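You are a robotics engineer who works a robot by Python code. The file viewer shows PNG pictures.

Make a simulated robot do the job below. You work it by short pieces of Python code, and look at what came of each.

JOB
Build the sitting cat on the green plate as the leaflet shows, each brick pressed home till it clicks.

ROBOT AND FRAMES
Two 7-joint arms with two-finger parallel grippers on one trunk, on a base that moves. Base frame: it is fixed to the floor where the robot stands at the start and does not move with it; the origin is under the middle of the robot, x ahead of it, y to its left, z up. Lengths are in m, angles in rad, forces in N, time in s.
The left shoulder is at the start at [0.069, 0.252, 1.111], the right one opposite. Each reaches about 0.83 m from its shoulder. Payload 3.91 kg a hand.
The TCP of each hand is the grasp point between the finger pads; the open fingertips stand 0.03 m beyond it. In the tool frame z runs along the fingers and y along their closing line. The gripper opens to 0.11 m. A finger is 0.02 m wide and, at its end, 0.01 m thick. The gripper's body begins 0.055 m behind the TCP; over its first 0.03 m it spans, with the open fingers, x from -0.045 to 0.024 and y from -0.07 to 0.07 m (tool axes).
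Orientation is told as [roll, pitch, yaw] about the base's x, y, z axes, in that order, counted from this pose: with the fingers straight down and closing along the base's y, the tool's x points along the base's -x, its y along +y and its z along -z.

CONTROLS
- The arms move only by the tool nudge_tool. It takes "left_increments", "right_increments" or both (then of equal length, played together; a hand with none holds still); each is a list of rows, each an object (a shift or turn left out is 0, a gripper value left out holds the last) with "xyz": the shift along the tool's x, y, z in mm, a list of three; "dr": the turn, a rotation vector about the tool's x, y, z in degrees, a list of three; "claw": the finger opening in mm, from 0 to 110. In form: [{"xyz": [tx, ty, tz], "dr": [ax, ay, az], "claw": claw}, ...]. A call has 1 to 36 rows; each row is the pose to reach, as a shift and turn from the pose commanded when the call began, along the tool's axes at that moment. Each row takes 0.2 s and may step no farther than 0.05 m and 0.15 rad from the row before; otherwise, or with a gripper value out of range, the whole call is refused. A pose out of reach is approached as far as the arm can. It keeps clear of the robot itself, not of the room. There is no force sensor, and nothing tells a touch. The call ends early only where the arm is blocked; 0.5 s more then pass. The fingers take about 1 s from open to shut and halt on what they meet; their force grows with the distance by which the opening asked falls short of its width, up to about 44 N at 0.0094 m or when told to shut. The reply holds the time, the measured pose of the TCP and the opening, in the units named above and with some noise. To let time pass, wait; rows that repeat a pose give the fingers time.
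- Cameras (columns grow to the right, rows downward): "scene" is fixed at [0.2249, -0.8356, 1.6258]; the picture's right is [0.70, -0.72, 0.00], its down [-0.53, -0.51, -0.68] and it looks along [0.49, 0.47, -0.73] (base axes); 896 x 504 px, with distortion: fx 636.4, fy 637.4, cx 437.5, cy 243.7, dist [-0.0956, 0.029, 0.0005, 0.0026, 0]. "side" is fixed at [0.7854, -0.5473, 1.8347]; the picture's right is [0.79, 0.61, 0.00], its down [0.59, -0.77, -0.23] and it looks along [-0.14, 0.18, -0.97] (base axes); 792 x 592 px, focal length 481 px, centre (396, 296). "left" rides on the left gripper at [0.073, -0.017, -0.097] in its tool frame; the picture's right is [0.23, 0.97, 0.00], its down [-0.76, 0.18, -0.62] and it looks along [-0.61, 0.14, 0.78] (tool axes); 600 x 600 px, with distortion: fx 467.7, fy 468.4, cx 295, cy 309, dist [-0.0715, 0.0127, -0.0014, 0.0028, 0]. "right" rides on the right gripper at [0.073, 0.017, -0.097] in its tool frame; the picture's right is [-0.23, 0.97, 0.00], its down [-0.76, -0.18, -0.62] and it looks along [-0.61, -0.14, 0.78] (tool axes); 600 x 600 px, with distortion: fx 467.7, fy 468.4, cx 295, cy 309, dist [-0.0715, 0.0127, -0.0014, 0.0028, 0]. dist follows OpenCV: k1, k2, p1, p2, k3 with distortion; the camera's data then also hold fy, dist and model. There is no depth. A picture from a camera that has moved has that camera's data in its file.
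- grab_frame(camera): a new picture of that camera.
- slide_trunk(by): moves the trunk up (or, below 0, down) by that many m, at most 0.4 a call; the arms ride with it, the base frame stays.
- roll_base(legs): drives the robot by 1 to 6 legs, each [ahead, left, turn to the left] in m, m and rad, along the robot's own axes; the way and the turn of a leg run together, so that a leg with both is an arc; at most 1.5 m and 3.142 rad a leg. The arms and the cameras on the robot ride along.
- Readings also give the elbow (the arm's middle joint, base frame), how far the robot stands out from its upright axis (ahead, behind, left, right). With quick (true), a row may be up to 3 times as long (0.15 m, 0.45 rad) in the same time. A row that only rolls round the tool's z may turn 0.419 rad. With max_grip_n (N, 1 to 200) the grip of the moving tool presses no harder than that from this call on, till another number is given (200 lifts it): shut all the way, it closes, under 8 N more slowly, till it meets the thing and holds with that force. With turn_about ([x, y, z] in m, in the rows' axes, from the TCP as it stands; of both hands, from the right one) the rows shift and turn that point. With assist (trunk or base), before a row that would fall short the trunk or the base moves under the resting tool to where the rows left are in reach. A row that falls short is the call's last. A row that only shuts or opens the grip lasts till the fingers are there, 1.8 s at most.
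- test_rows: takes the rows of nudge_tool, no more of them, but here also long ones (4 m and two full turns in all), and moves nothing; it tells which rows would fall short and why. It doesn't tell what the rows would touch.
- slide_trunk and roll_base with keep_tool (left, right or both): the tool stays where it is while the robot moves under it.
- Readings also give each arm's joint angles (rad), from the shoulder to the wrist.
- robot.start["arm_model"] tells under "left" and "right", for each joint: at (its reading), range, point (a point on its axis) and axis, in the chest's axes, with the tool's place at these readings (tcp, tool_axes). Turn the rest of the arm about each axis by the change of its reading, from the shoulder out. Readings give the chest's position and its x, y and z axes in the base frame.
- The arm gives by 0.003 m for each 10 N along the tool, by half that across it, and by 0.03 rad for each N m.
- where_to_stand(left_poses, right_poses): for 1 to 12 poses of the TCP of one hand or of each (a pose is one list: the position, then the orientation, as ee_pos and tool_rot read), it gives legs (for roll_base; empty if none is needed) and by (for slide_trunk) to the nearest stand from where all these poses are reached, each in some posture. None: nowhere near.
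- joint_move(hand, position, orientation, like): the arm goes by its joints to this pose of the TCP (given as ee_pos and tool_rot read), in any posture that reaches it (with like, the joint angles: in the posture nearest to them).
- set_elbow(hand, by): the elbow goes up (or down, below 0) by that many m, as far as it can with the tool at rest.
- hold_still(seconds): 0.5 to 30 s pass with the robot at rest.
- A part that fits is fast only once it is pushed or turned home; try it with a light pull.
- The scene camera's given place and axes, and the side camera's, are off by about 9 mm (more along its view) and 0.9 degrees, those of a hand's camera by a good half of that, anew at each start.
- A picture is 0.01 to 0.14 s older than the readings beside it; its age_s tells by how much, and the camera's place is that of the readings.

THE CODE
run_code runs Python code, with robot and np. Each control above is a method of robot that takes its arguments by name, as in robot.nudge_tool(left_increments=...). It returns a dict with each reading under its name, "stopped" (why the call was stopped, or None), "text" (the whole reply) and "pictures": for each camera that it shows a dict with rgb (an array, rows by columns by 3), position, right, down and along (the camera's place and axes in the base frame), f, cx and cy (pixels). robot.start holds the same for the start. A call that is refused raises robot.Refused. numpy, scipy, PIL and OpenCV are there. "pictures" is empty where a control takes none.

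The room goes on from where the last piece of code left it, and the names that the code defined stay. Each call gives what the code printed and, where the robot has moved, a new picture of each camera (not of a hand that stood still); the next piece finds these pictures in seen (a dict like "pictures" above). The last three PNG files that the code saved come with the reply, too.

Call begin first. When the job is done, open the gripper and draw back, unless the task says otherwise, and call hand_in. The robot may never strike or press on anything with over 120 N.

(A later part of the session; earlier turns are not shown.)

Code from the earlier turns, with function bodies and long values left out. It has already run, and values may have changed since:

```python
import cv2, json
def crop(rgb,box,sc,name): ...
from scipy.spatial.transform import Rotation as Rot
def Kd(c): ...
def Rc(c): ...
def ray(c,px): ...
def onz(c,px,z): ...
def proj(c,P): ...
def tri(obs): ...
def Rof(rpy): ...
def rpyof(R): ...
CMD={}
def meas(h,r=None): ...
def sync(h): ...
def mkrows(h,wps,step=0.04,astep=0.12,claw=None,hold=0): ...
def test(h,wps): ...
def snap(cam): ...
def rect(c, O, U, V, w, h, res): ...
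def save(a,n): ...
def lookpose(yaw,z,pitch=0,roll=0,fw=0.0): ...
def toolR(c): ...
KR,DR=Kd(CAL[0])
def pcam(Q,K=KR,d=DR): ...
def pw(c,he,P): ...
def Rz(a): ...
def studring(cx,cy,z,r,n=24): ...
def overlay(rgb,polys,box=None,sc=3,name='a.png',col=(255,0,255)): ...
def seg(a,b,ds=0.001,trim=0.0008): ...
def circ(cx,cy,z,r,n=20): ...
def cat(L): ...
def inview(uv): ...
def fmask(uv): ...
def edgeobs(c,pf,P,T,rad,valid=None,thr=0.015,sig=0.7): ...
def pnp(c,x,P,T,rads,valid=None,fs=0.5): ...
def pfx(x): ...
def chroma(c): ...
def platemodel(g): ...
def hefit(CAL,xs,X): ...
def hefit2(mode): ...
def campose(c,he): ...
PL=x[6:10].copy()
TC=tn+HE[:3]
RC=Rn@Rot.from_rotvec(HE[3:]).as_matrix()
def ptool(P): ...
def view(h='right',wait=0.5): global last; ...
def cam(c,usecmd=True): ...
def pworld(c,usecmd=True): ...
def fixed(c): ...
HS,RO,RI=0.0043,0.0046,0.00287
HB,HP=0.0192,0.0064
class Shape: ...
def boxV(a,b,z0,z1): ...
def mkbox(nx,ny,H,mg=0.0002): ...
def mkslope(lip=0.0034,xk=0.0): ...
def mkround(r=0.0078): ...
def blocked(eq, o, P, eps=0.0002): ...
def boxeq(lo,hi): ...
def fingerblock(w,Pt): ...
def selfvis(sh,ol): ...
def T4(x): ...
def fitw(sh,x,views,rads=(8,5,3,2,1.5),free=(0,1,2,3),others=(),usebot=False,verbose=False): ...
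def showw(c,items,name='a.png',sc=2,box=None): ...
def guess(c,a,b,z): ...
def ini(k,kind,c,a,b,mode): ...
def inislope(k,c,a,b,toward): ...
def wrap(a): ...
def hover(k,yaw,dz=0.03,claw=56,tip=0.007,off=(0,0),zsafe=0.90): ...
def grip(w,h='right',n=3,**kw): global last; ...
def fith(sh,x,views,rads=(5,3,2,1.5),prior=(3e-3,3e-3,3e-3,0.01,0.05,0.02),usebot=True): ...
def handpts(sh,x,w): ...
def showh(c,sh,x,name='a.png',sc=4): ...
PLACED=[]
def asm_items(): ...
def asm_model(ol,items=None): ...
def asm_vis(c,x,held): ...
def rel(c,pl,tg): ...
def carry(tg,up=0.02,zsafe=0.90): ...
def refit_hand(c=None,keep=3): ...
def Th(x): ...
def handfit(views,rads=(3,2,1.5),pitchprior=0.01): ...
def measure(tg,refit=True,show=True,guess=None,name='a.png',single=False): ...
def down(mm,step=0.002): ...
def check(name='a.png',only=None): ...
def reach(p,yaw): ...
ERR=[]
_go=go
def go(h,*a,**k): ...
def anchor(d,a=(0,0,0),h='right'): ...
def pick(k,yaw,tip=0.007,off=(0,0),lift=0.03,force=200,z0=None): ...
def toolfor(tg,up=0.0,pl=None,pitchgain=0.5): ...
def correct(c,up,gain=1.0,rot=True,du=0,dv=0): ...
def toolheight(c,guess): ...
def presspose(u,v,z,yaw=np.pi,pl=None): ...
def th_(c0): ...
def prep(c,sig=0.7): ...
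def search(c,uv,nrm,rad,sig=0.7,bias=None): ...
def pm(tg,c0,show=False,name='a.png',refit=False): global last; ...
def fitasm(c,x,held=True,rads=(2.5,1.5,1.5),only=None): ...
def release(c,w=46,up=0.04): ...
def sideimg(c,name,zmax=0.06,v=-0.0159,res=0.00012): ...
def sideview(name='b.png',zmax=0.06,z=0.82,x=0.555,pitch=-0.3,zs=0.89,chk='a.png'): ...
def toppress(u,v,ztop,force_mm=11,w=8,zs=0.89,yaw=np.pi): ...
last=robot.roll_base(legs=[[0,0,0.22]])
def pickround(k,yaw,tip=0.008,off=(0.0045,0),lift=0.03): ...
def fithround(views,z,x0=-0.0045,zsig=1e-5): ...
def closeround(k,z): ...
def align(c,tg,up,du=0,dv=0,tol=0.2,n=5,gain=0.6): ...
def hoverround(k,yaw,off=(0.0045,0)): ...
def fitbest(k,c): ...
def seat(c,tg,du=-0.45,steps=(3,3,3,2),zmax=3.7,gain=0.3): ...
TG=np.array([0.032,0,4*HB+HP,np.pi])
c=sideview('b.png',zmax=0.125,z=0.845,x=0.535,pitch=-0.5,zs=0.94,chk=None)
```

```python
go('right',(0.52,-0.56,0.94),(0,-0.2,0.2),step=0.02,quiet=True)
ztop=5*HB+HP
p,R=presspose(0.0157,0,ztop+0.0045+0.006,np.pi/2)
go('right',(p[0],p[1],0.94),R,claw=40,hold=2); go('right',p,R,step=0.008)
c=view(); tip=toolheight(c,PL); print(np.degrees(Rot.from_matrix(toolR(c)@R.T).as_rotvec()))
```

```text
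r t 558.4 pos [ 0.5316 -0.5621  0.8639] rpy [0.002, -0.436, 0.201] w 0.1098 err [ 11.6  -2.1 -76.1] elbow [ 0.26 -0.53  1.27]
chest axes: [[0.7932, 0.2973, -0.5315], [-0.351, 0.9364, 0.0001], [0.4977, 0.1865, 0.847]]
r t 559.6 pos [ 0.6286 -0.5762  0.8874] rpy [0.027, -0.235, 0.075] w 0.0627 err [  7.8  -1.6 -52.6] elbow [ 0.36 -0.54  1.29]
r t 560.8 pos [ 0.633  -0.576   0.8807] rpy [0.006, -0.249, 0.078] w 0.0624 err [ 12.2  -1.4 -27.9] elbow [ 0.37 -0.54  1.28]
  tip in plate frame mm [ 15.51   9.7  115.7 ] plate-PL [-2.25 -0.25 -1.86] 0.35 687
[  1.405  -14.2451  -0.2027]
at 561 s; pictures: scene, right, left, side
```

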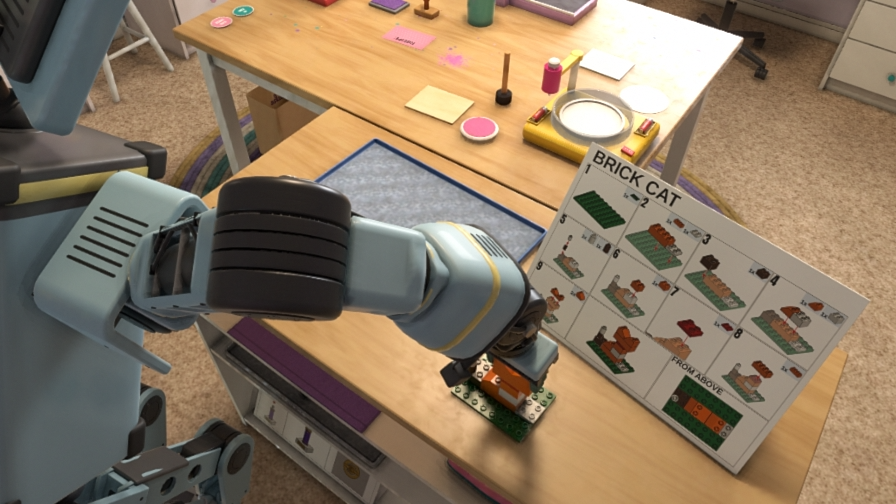

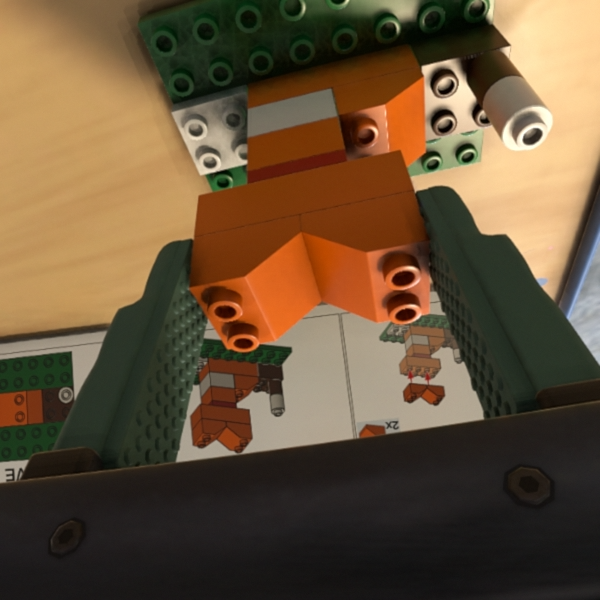

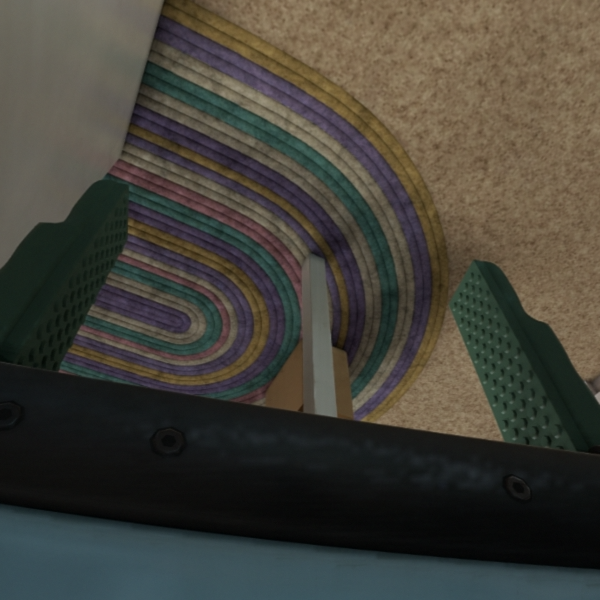

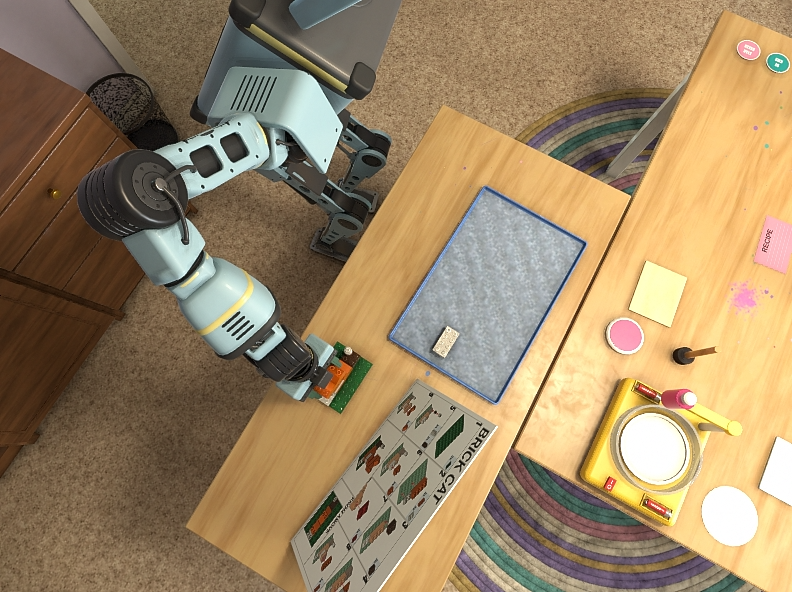

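```python
print(last['text'])
CMD['right']=(np.array([0.637,-0.5767,0.857]),Rof((0.002,-0.236,0.077)))
def go(h,*a,**k):
    q=k.pop('quiet',False); lim=k.pop('lim',16); r=_go(h,*a,quiet=True,**k)
    pm_,Rm=meas(h); e=(pm_-CMD[h][0])*1000; ea=np.degrees(Rot.from_matrix(Rm@CMD[h][1].T).as_rotvec()); ERR.append(np.r_[e,ea])
    if not q or np.linalg.norm(e)>4: print(h[0],'t',r['time_s'],'pos',pm_,'rpy',r[h+'_tool_rot'],'w',r[h+'_grip_width'],'err',e.round(1),'elbow',np.round(r[h+'_elbow'],2))
    if 'short' in r['text'] or r['stopped'] or np.linalg.norm(e)>lim or np.linalg.norm(ea)>3:
        print(r['text']); raise RuntimeError('move did not arrive')
    return r
r=go('right',(0.634,-0.576,0.872),step=0.005,hold=1,lim=30)
```

```text
time_s: 561.3
left_ee_pos: [0.4054, 0.3819, 1.0287]
left_tool_rot: [-0.005, -0.002, 0.36]
left_grip_width: 0.1101
left_joint angles: [2.173, 1.244, -1.075, 2.168, -1.237, 1.995, -2.142]
left_elbow: [0.1689, 0.525, 1.0838]
right_ee_pos: [0.633, -0.5759, 0.8807]
right_tool_rot: [0.006, -0.249, 0.078]
right_grip_width: 0.0622
right_joint angles: [0.848, 2.367, -1.157, 2.004, 2.346, -0.497, -0.278]
right_elbow: [0.3748, -0.536, 1.278]
trunk travel left (down, up): [-0.327, 0.187]
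robot x, y, heading: [0.173, -0.0741, 0.357]
stands out: [0.429, 0.313, 0.636, 0.689]
chest position: [0.2257, -0.0489, 1.0758]
chest axes: [[0.7949, 0.2958, -0.5298], [-0.3509, 0.9364, -0.0037], [0.495, 0.1888, 0.8481]]
r t 564.4 pos [ 0.6333 -0.576   0.8808] rpy [0.006, -0.251, 0.079] w 0.0622 err [-0.7  0.   8.8] elbow [ 0.37 -0.54  1.28]
at 564 s; pictures: scene, side
```

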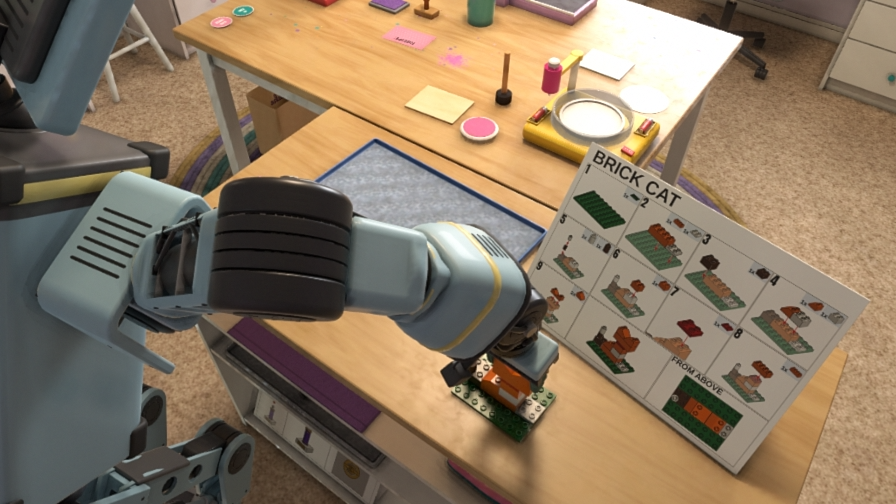

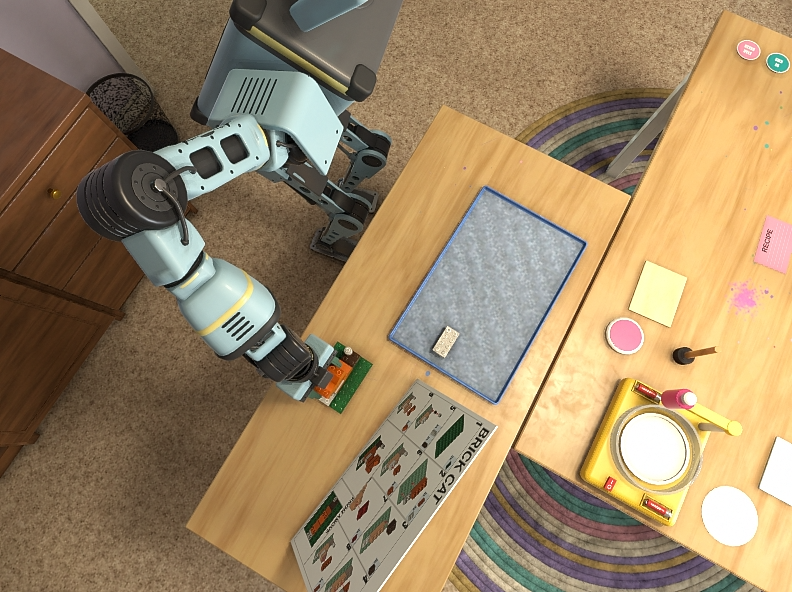

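```python
r=go('right',(0.6333,-0.576,0.880),step=0.003,hold=1)
c=view()
# PnP of the cat in this view, from picked corners, then edge refinement
o,Rcam=cam(c,usecmd=False)
zt=5*HB+HP
obj=np.array([(0.0478,-0.0158,3*HB+HP),(-0.0158,-0.0158,3*HB+HP),(0.0478,-0.0158,zt),(0.040,0.008,zt+HS),(-0.008,0.008,zt+HS),(-0.008,-0.008,zt+HS),(-0.056,-0.008,3*HB+HS),(0.0638,-0.0478,0),(0.0638,-0.0158,HP),(-0.0638,0.0478,0)])
img=np.array([(199,196),(401,151),(191,290),(243,342),(405,313),(404,276),(532,135),(138,30),(171,111),(481,162)],float)
ok,rv,tv=cv2.solvePnP(obj,img,KR,DR); x=np.r_[tv.ravel(),rv.ravel()]; print(np.round(pfx(x)(obj)-img,1).T)
Ro=Rot.from_rotvec(x[3:]).as_matrix(); P,T,K,N=asm_model(-Ro.T@x[:3]); v=~fingerblock(c['w'],(P@Ro.T+x[:3])@RC.T+TC)
x,e,n=pnp(c,x,P[v],T[v],[4,2.5,1.5,1.5]); Ro=Rot.from_rotvec(x[3:]).as_matrix()
print(e,n,'plate at',o+Rcam@x[:3],'rpy deg',Rot.from_matrix(Rcam@Ro).as_euler('xyz',degrees=True),'was',PL,np.degrees(PL[3]))
_=overlay(c['rgb'],[pfx(x)(P[v][::2])],box=(110,0,580,380),sc=2.6,col=(0,255,255))
```

```text
r t 567.3 pos [ 0.6354 -0.5744  0.8819] rpy [0.021, -0.245, 0.078] w 0.0622 err [2.1 1.6 1.9] elbow [ 0.37 -0.54  1.28]
[[ 0.2 -1.6 -1.7  1.9  1.7 -0.1 -1.7 -0.1  1.5  0.2]
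 [ 0.1 -2.5 -1.8  1.3  0.3  1.4  1.8 -2.7  3.1 -1. ]]
0.41633716792874387 2636 plate at [ 0.6449 -0.5565  0.7669] rpy deg [ -0.6586   0.605  -85.3406] was [ 0.6195 -0.5589  0.7657 -1.4891] -85.31759517367402
at 568 s; pictures: scene, side, a.png
```

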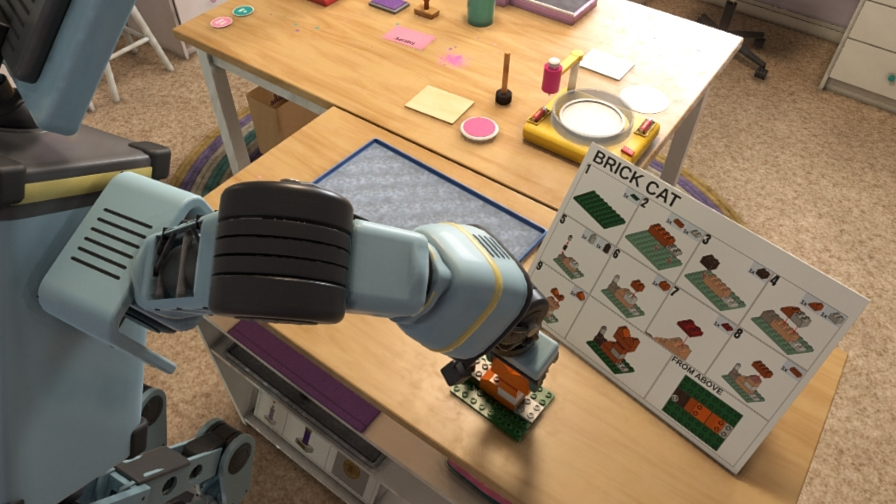

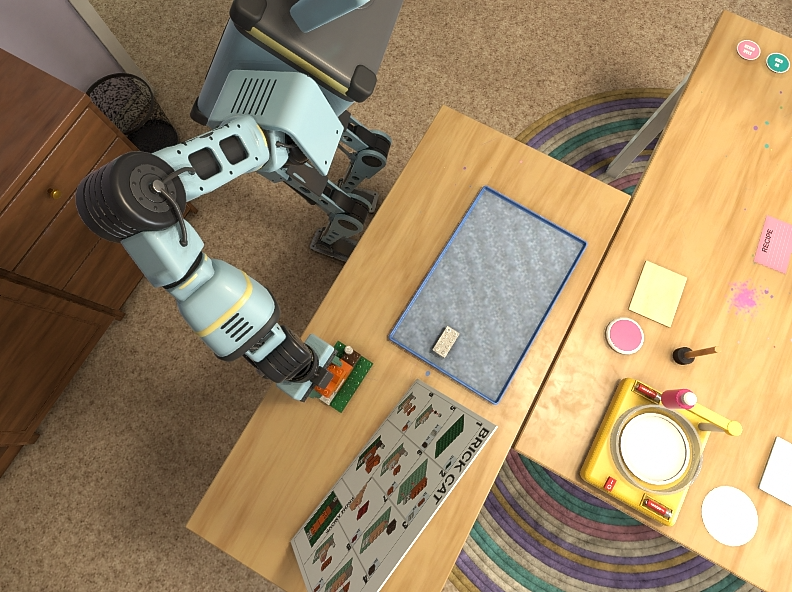

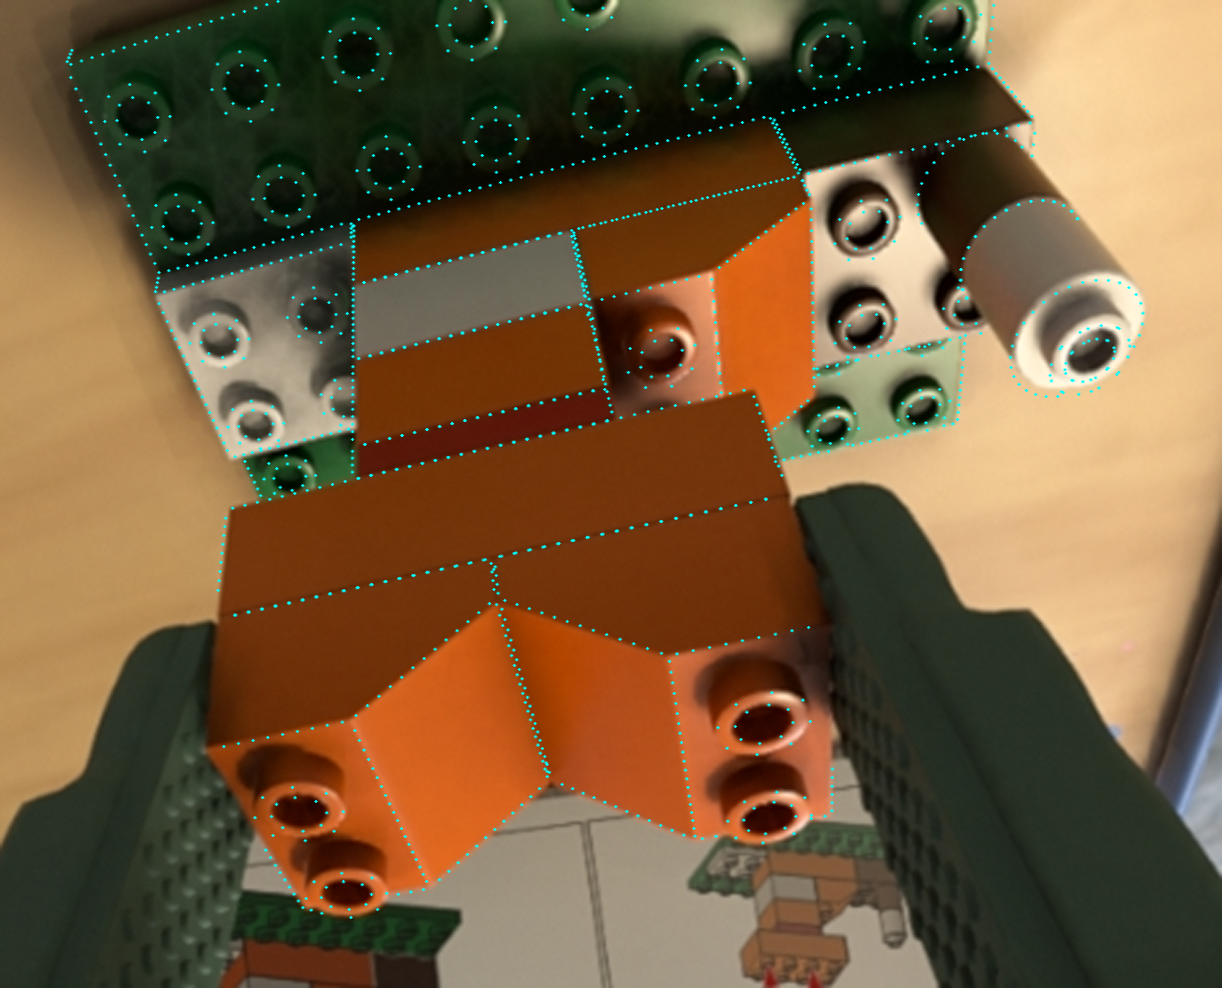

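```python
import inspect
c=view()
save(c['rgb'],'a.png')
s=snap('scene'); save(s['rgb'],'b.png')
s2_=snap('side'); save(s2_['rgb'],'c.png')
print(c['p'],rpyof(c['R']),c['w'])
```

```text
[ 0.6344 -0.5748  0.8821] [ 0.025 -0.24   0.079] 0.0622
at 571 s; pictures: scene, side, a.png, b.png, c.png
```

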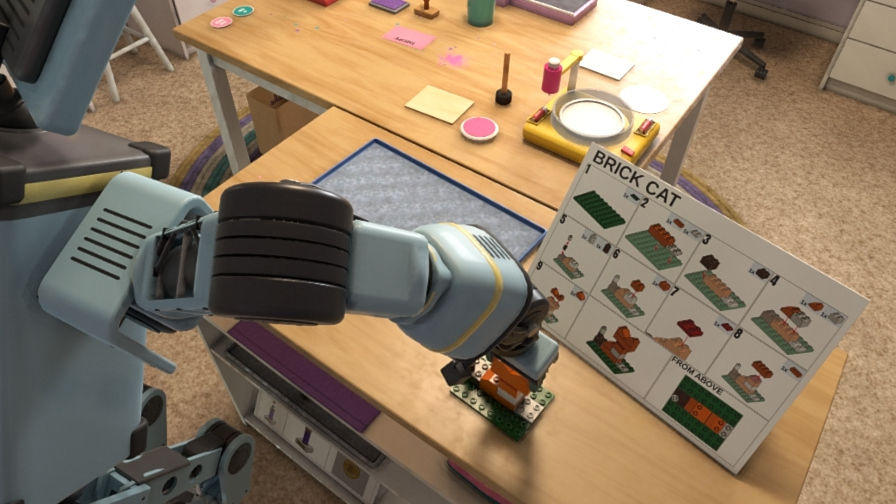

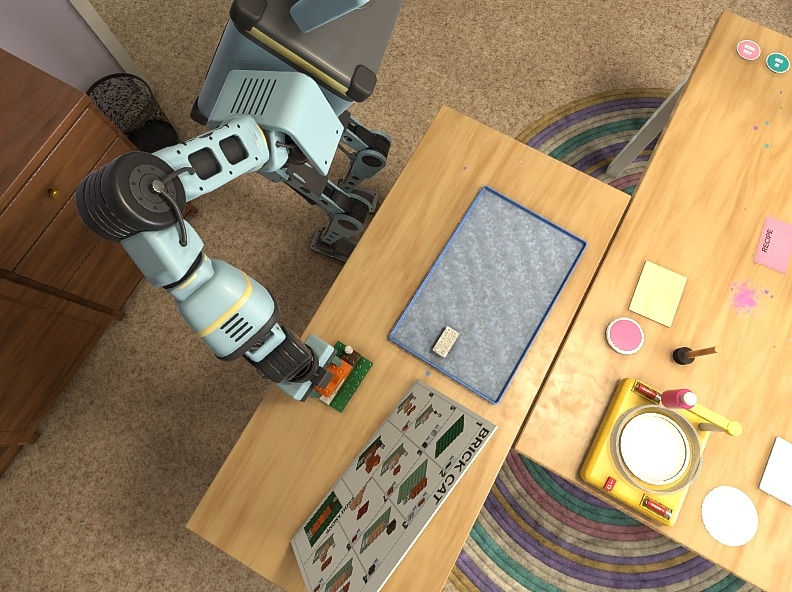

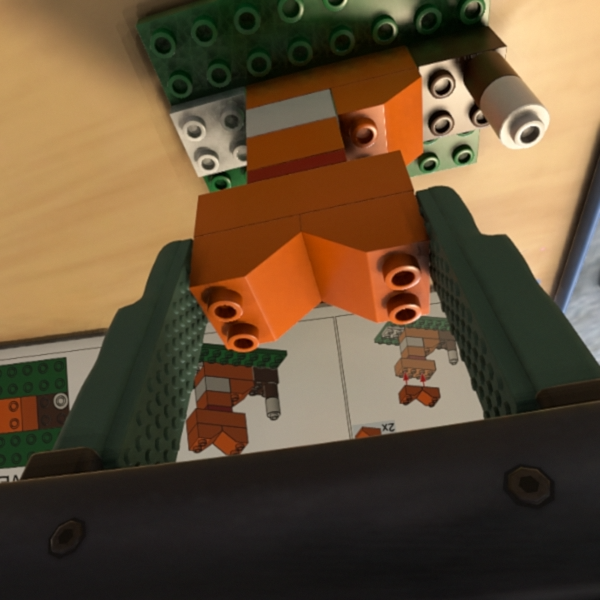

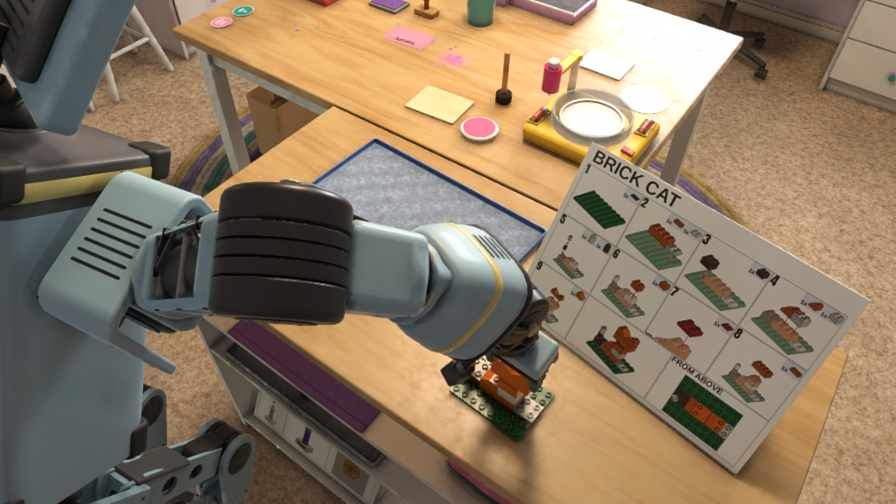

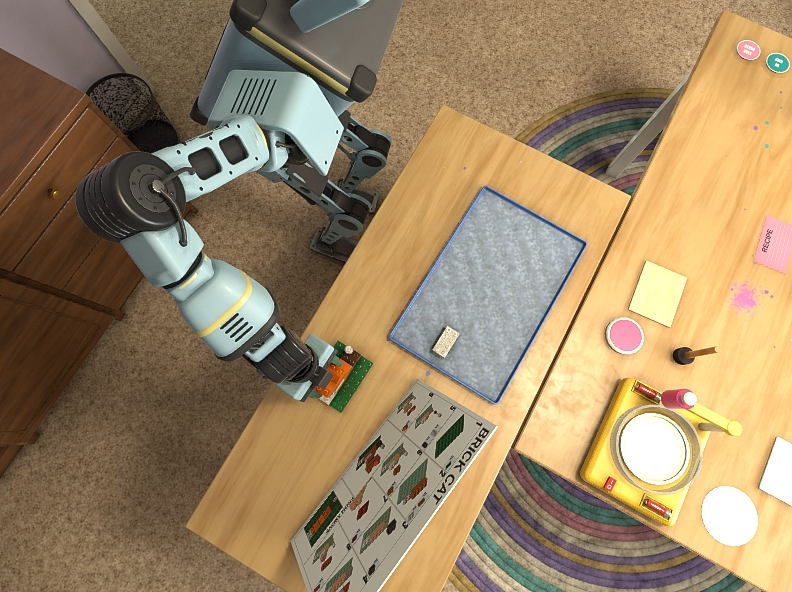

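```python
down(1)
last=robot.nudge_tool(right_increments=[{'claw':w} for w in (56,60,63,66,70,76,84,90,90,90)])
print(last['text'])
ps=[];Rs=[]
for i in range(6):
    last=robot.hold_still(seconds=0.5); p,R=meas('right'); ps.append(p); Rs.append(R)
p=np.mean(ps,0); R=Rot.from_matrix(np.array(Rs)).mean().as_matrix()
print(p,rpyof(R),(p-CMD['right'][0])*1000)
CMD['right']=(p,R); ERR.clear()
print(test('right',[(p+[0,0,0.03],R),(p+[0,0,0.06],R),(p+[0,0,0.07],(0,0,0.08))]))
```

```text
r t 573.3 pos [ 0.6344 -0.5748  0.8821] rpy [0.025, -0.24, 0.079] w 0.0622 err [1.1 1.2 3.1] elbow [ 0.37 -0.54  1.28]
time_s: 580.9
left_ee_pos: [0.4104, 0.3808, 1.0295]
left_tool_rot: [-0.003, -0.001, 0.361]
left_grip_width: 0.1101
left_joint angles: [2.173, 1.244, -1.075, 2.168, -1.237, 1.997, -2.142]
left_elbow: [0.1707, 0.5216, 1.0851]
right_ee_pos: [0.6338, -0.5732, 0.8804]
right_tool_rot: [0.032, -0.238, 0.078]
right_grip_width: 0.0894
right_joint angles: [0.878, 2.365, -1.164, 2.005, 2.351, -0.532, -0.286]
right_elbow: [0.3681, -0.5381, 1.2727]
right joints allow a turn about the tool's z of: [3.665, -2.967]
trunk travel left (down, up): [-0.327, 0.187]
robot x, y, heading: [0.173, -0.0741, 0.357]
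stands out: [0.432, 0.311, 0.632, 0.691]
chest position: [0.2286, -0.053, 1.0759]
chest axes: [[0.7929, 0.2972, -0.5319], [-0.351, 0.9364, 0.0], [0.4981, 0.1867, 0.8468]]
[ 0.6338 -0.5732  0.8804] [ 0.032 -0.238  0.078] [0.5 2.8 1.4]
every row is in reach
at 584 s; pictures: scene, right, side
```

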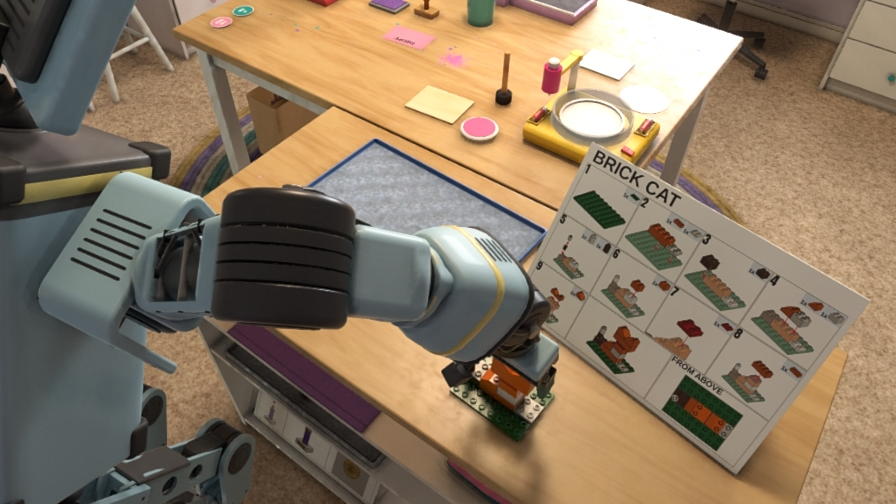

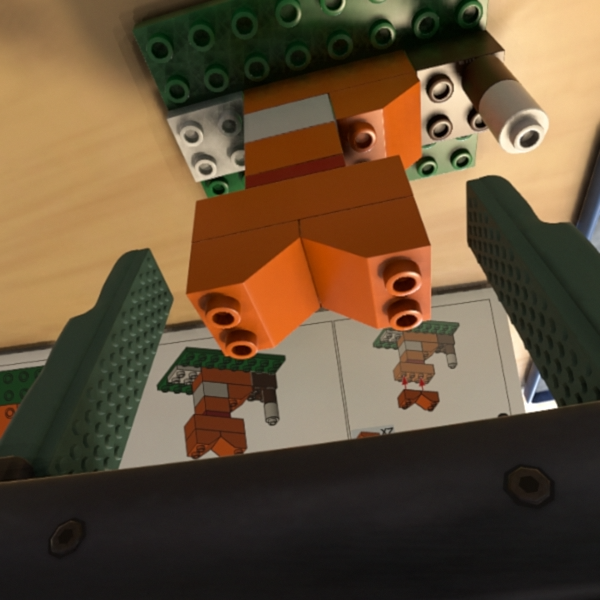

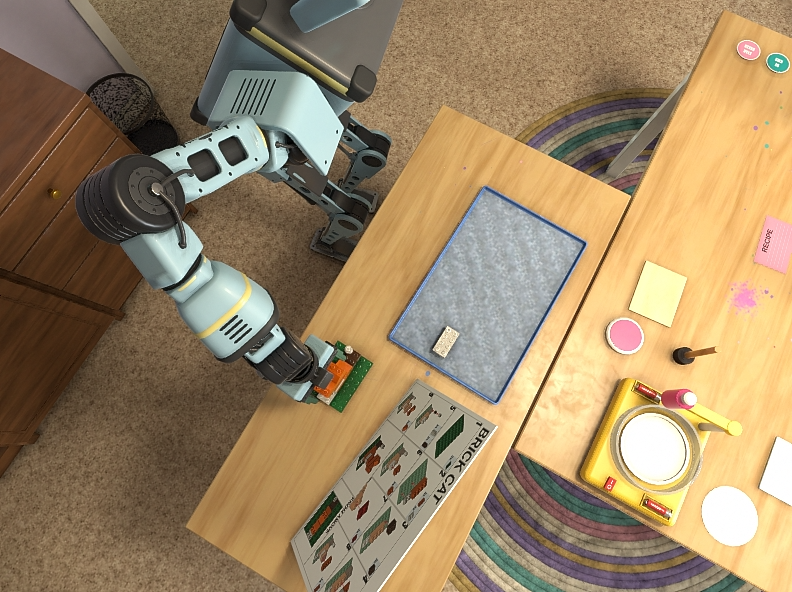

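```python
PL=np.array([0.6445,-0.5565,0.7657,-1.4895])
c=check('a.png'); print(c['pl'])
p,R=CMD['right']
for k in (0.015,0.03,0.045,0.06):
    go('right',p+[0,0,k],R,step=0.008)
print(np.round(ERR,2), last['right_joint angles'])
```

```text
plate-PL mm [0.9  1.39 1.76] deg -0.0 0.25 636
   o24b dz only 0.78 0.22 107 | free [ 0.06 -0.    0.88] -0.26 0.14
   wp dz only 0.13 0.12 220 | free [-0.1  -0.27  0.57] 0.13 0.12
   br22 dz only 0.21 0.42 172 | free [-0.3   0.77 -1.05] 0.59 0.24
   s1 dz only 0.53 0.3 163 | free [ 0.69 -1.32  2.93] -0.36 0.27
   w22 dz only 0.52 0.2 89 | free [ 0.16  0.35 -0.08] -0.05 0.12
   br1 dz only 0.67 0.17 36 | free [-0.03  0.06  0.68] 0.0 0.19
   w1 dz only 0.11 0.32 126 | free [-1.44  2.01 -2.58] 0.0 0.34
   o22 dz only 0.53 0.19 89 | free [0.09 0.3  1.31] -0.04 0.26
   red dz only 1.13 0.29 50 | free [  7.68 -51.63  30.  ] -66.13 0.07
   o24a dz only 0.92 0.35 99 | free [-10.51 -74.96 -21.21] 69.18 0.19
   s3 dz only 0.24 0.43 36 | free [ 0.03 -0.36  0.63] 0.41 0.28
   s2 dz only 0.52 0.69 159 | free [ 0.33 -0.57  1.04] 0.01 0.3
[ 0.6454 -0.5551  0.7675 -1.4895]
r t 585.3 pos [ 0.6336 -0.5742  0.8943] rpy [0.03, -0.238, 0.078] w 0.0894 err [-0.2 -1.  -1.1] elbow [ 0.36 -0.54  1.28]
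r t 586.1 pos [ 0.6335 -0.5741  0.91  ] rpy [0.03, -0.238, 0.078] w 0.0894 err [-0.3 -0.9 -0.4] elbow [ 0.35 -0.54  1.28]
r t 586.9 pos [ 0.6331 -0.5738  0.9234] rpy [0.03, -0.238, 0.078] w 0.0894 err [-0.7 -0.6 -2. ] elbow [ 0.33 -0.54  1.27]
r t 587.7 pos [ 0.6327 -0.5746  0.9395] rpy [0.032, -0.238, 0.078] w 0.0894 err [-1.1 -1.4 -0.9] elbow [ 0.32 -0.54  1.28]
[[-0.2  -1.   -1.1  -0.11 -0.01 -0.03]
 [-0.3  -0.9  -0.4  -0.11 -0.01 -0.03]
 [-0.7  -0.6  -2.   -0.11 -0.01 -0.03]
 [-1.1  -1.4  -0.9  -0.    0.   -0.  ]] [1.054, 2.428, -1.101, 1.99, 2.285, -0.768, -0.213]
at 588 s; pictures: scene, right, side, a.png
```

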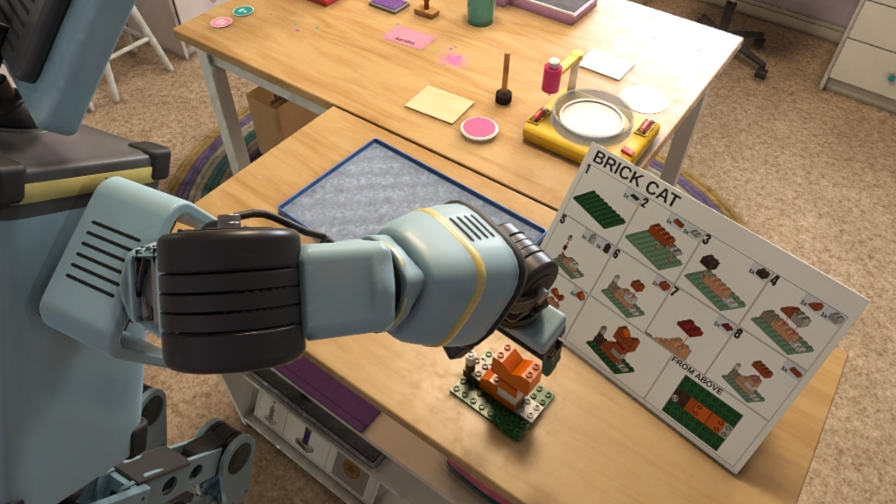

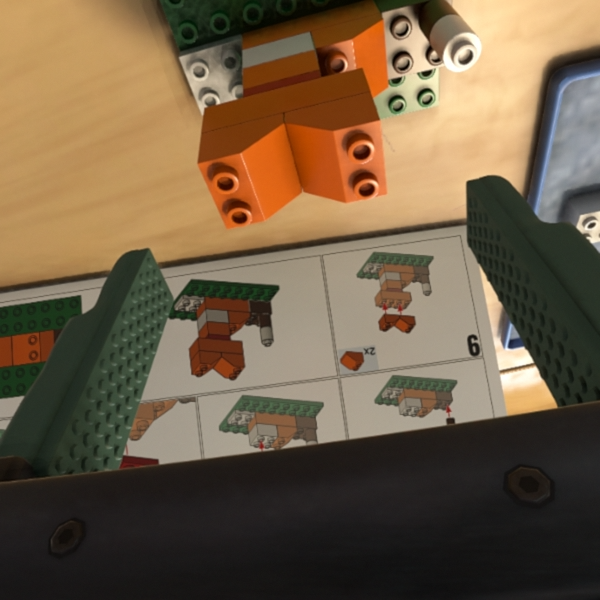

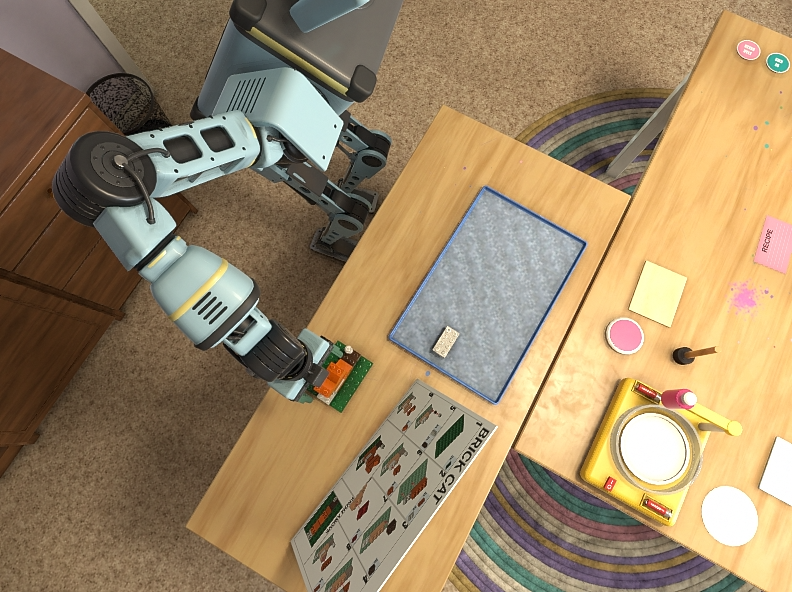

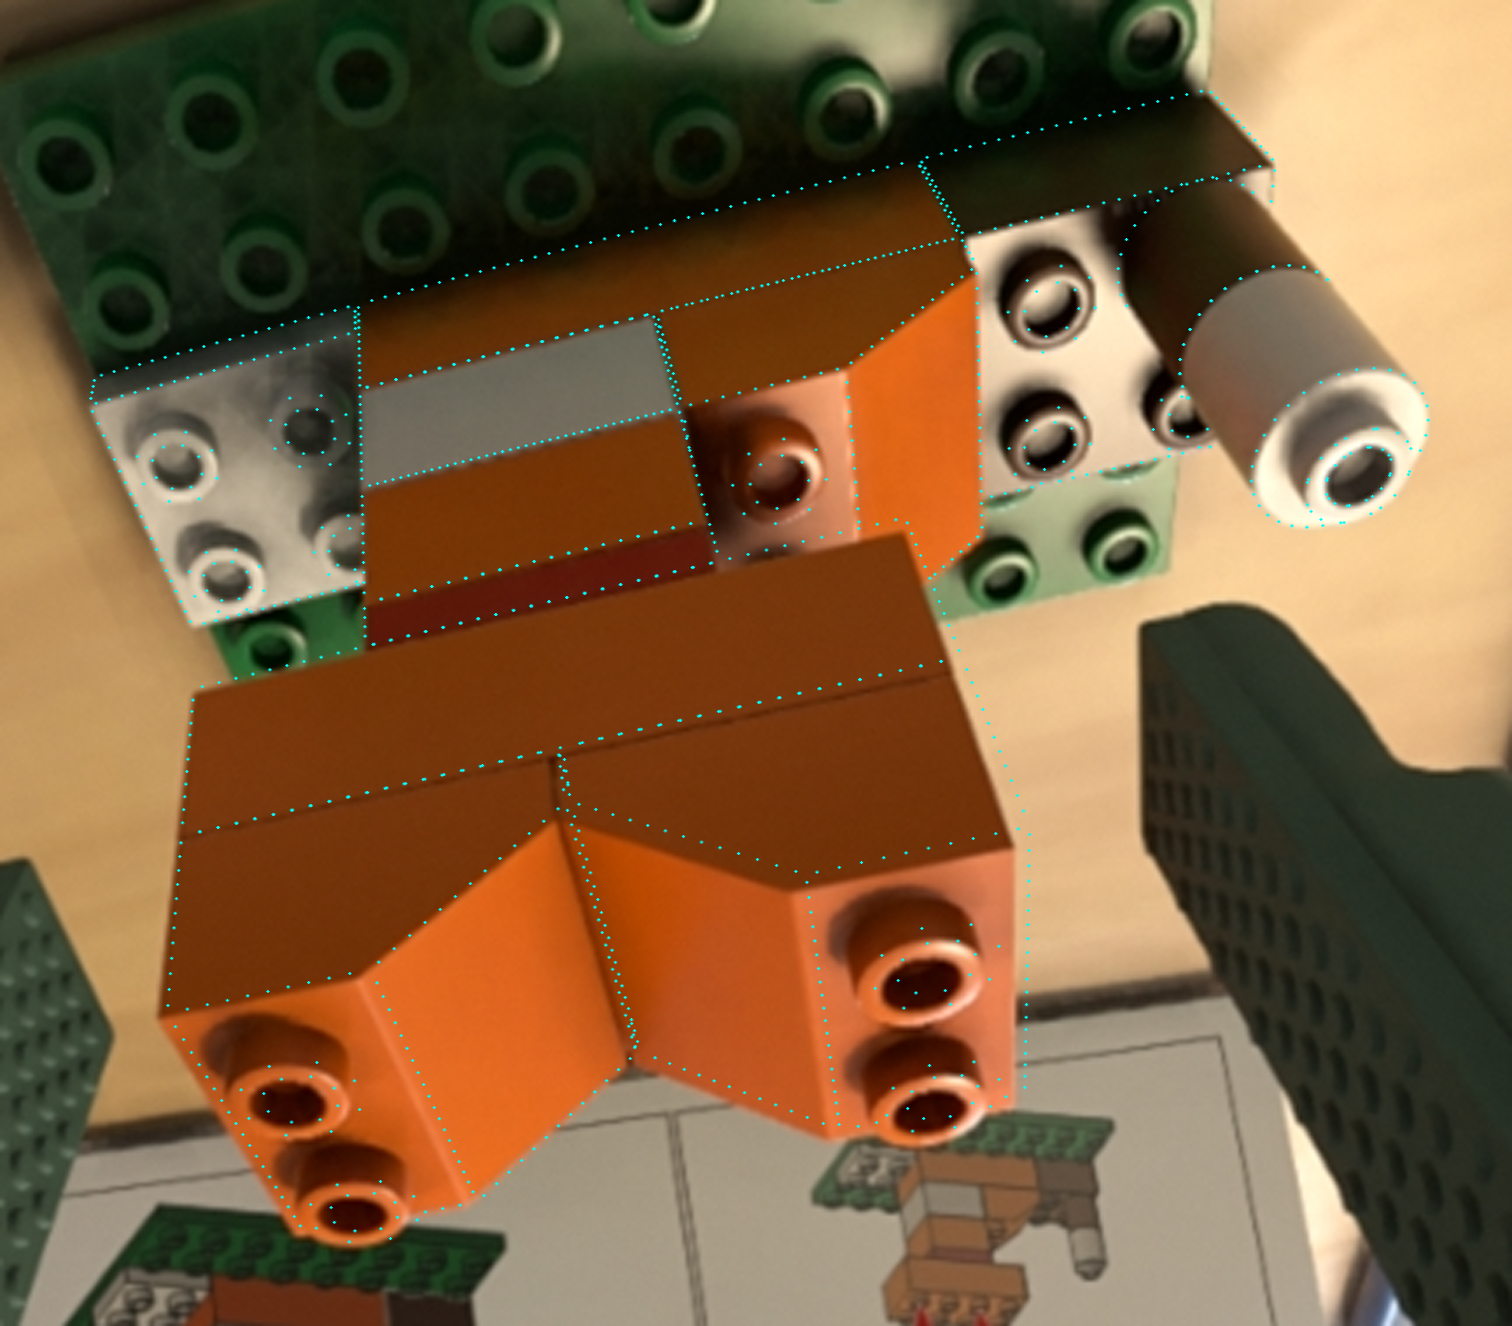

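```python
for j in robot.start['arm_model']['right']['joints'] if isinstance(robot.start['arm_model']['right'],dict) and 'joints' in robot.start['arm_model']['right'] else []:
    print(j['range'],j['at'])
anchor(np.mean(ERR,0)[:3],np.mean(ERR,0)[3:])
print(test('right',[((0.63,-0.57,0.95),(0,0,0.08))]))
go('right',(0.63,-0.57,0.95),(0,-0.1,0.08),step=0.01,astep=0.05)
last=robot.set_elbow(hand='right',by=-0.15); print(last['text'])
```

```text
every row is in reach
r t 588.8 pos [ 0.6303 -0.5688  0.9491] rpy [0.001, -0.098, 0.082] w 0.0894 err [ 0.3  1.2 -0.9] elbow [ 0.34 -0.54  1.28]
time_s: 590.5
left_ee_pos: [0.4104, 0.3806, 1.0296]
left_tool_rot: [-0.003, -0.001, 0.361]
left_grip_width: 0.1101
left_joint angles: [2.175, 1.244, -1.073, 2.166, -1.236, 1.997, -2.142]
left_elbow: [0.1741, 0.523, 1.0836]
right_ee_pos: [0.6304, -0.569, 0.949]
right_tool_rot: [0.001, -0.098, 0.082]
right_grip_width: 0.0894
right_joint angles: [1.81, 2.129, -1.189, 1.957, 1.754, -1.506, 0.14]
right_elbow: [0.3058, -0.6107, 1.1197]
trunk travel left (down, up): [-0.327, 0.187]
robot x, y, heading: [0.173, -0.0741, 0.357]
stands out: [0.432, 0.311, 0.632, 0.686]
chest position: [0.2289, -0.0527, 1.0737]
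chest axes: [[0.7925, 0.2972, -0.5326], [-0.351, 0.9364, 0.0002], [0.4987, 0.1868, 0.8464]]
at 591 s; pictures: scene, right, side
```

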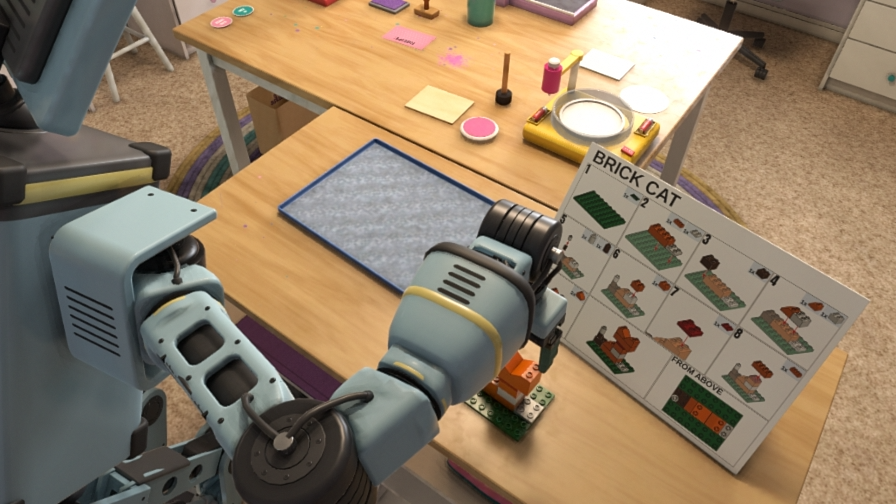

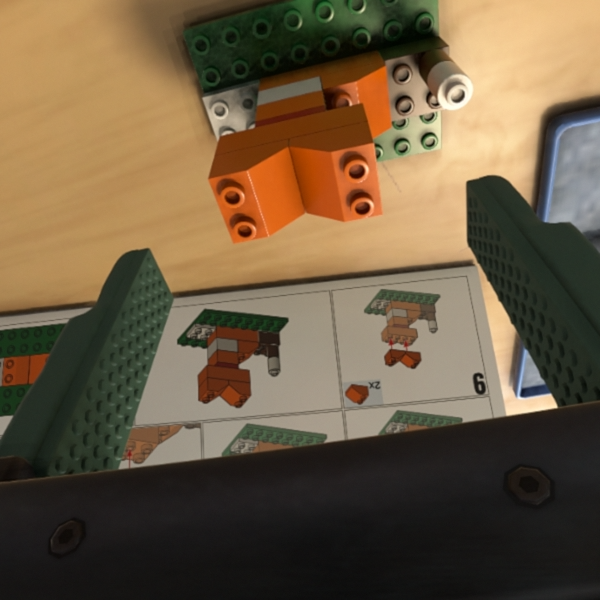

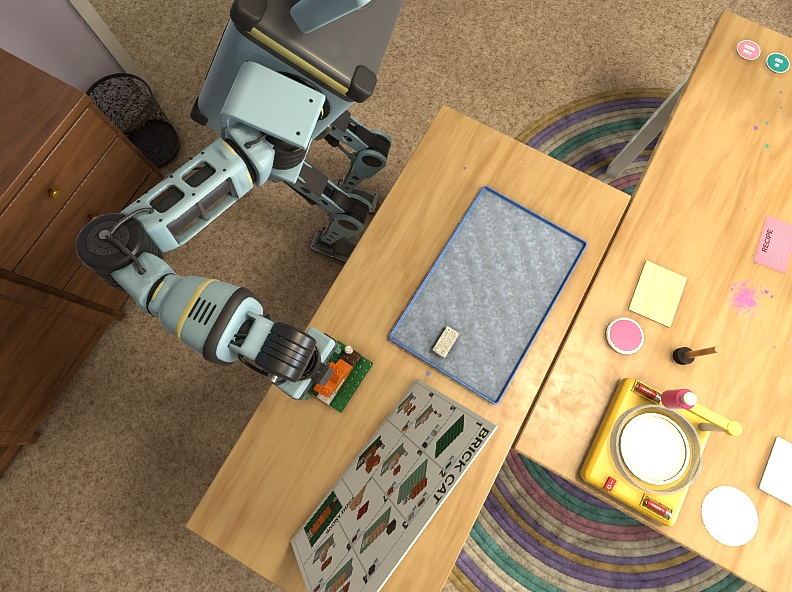

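```python
W=[((0.60,-0.56,0.94),(0,-0.25,0.15)),((0.57,-0.56,0.91),(0,-0.35,0.2)),((0.565,-0.56,0.88),(0,-0.45,0.2)),((0.562,-0.56,0.85),(0,-0.5,0.2))]
t=test('right',W); print(t)
assert t.startswith('every row')
for p,r in W: go('right',p,r,step=0.012,astep=0.06,claw=110)
print(np.round(ERR,2),last['right_joint angles'])
PL=np.array([0.645,-0.5562,0.7657,-1.4895])
c=check('a.png'); sideimg(c,'b.png',0.115); cS1=c
```

```text
every row is in reach
r t 591.6 pos [ 0.6006 -0.5599  0.9393] rpy [0.0, -0.25, 0.151] w 0.1095 err [ 0.6  0.1 -0.7] elbow [ 0.24 -0.6   1.11]
r t 592.9 pos [ 0.5703 -0.5595  0.9099] rpy [-0.002, -0.346, 0.198] w 0.1095 err [ 0.3  0.5 -0.1] elbow [ 0.2  -0.58  1.1 ]
r t 593.9 pos [ 0.5645 -0.5591  0.8797] rpy [0.001, -0.448, 0.197] w 0.1095 err [-0.5  0.9 -0.3] elbow [ 0.18 -0.58  1.08]
r t 594.8 pos [ 0.5622 -0.5595  0.8509] rpy [0.002, -0.496, 0.199] w 0.1095 err [0.2 0.5 0.9] elbow [ 0.17 -0.57  1.06]
[[ 0.3   1.2  -0.9   0.05  0.12  0.12]
 [ 0.6   0.1  -0.7   0.    0.    0.06]
 [ 0.3   0.5  -0.1  -0.15  0.2  -0.15]
 [-0.5   0.9  -0.3   0.03  0.12 -0.15]
 [ 0.2   0.5   0.9   0.05  0.24 -0.  ]] [2.142, 2.538, -1.745, 2.251, 1.529, -0.953, -0.145]
  plate-PL mm [ 0.61 -0.61  0.04] deg -0.21 0.2 874
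   o24b dz only 0.6 0.18 116 | free [-0.03 -0.22  0.78] -0.35 0.18
   wp dz only 0.12 0.21 222 | free [ 0.17  0.36 -0.13] 0.2 0.19
   br22 dz only 0.08 0.3 172 | free [-0.07  0.19 -0.05] 0.71 0.23
   s1 dz only 0.31 0.35 269 | free [-0.15 -0.22  0.35] -0.02 0.26
   w22 dz only 0.3 0.37 145 | free [ 0.39  0.83 -0.13] -0.73 0.2
   br1 dz only 0.48 0.22 35 | free [-0.6   1.6  -0.23] 0.0 0.23
   w1 dz only 0.12 0.36 106 | free [-1.1   3.32 -1.19] 0.0 0.26
   o22 dz only 0.38 0.2 104 | free [0.54 0.91 0.12] -1.5 0.18
   red dz only 0.91 0.44 55 | free [0.78 1.41 0.25] -1.46 0.13
   o24a dz only 0.77 0.45 112 | free [ -3.14 -10.28   3.05] 14.8 0.21
   s3 dz only 0.12 0.52 29 | free [-1.37 -3.21  3.58] 7.41 0.27
   s2 dz only 0.07 0.48 111 | free [-0.5  -3.67  0.66] 0.09 0.33
at 595 s; pictures: scene, right, side, a.png, b.png
```

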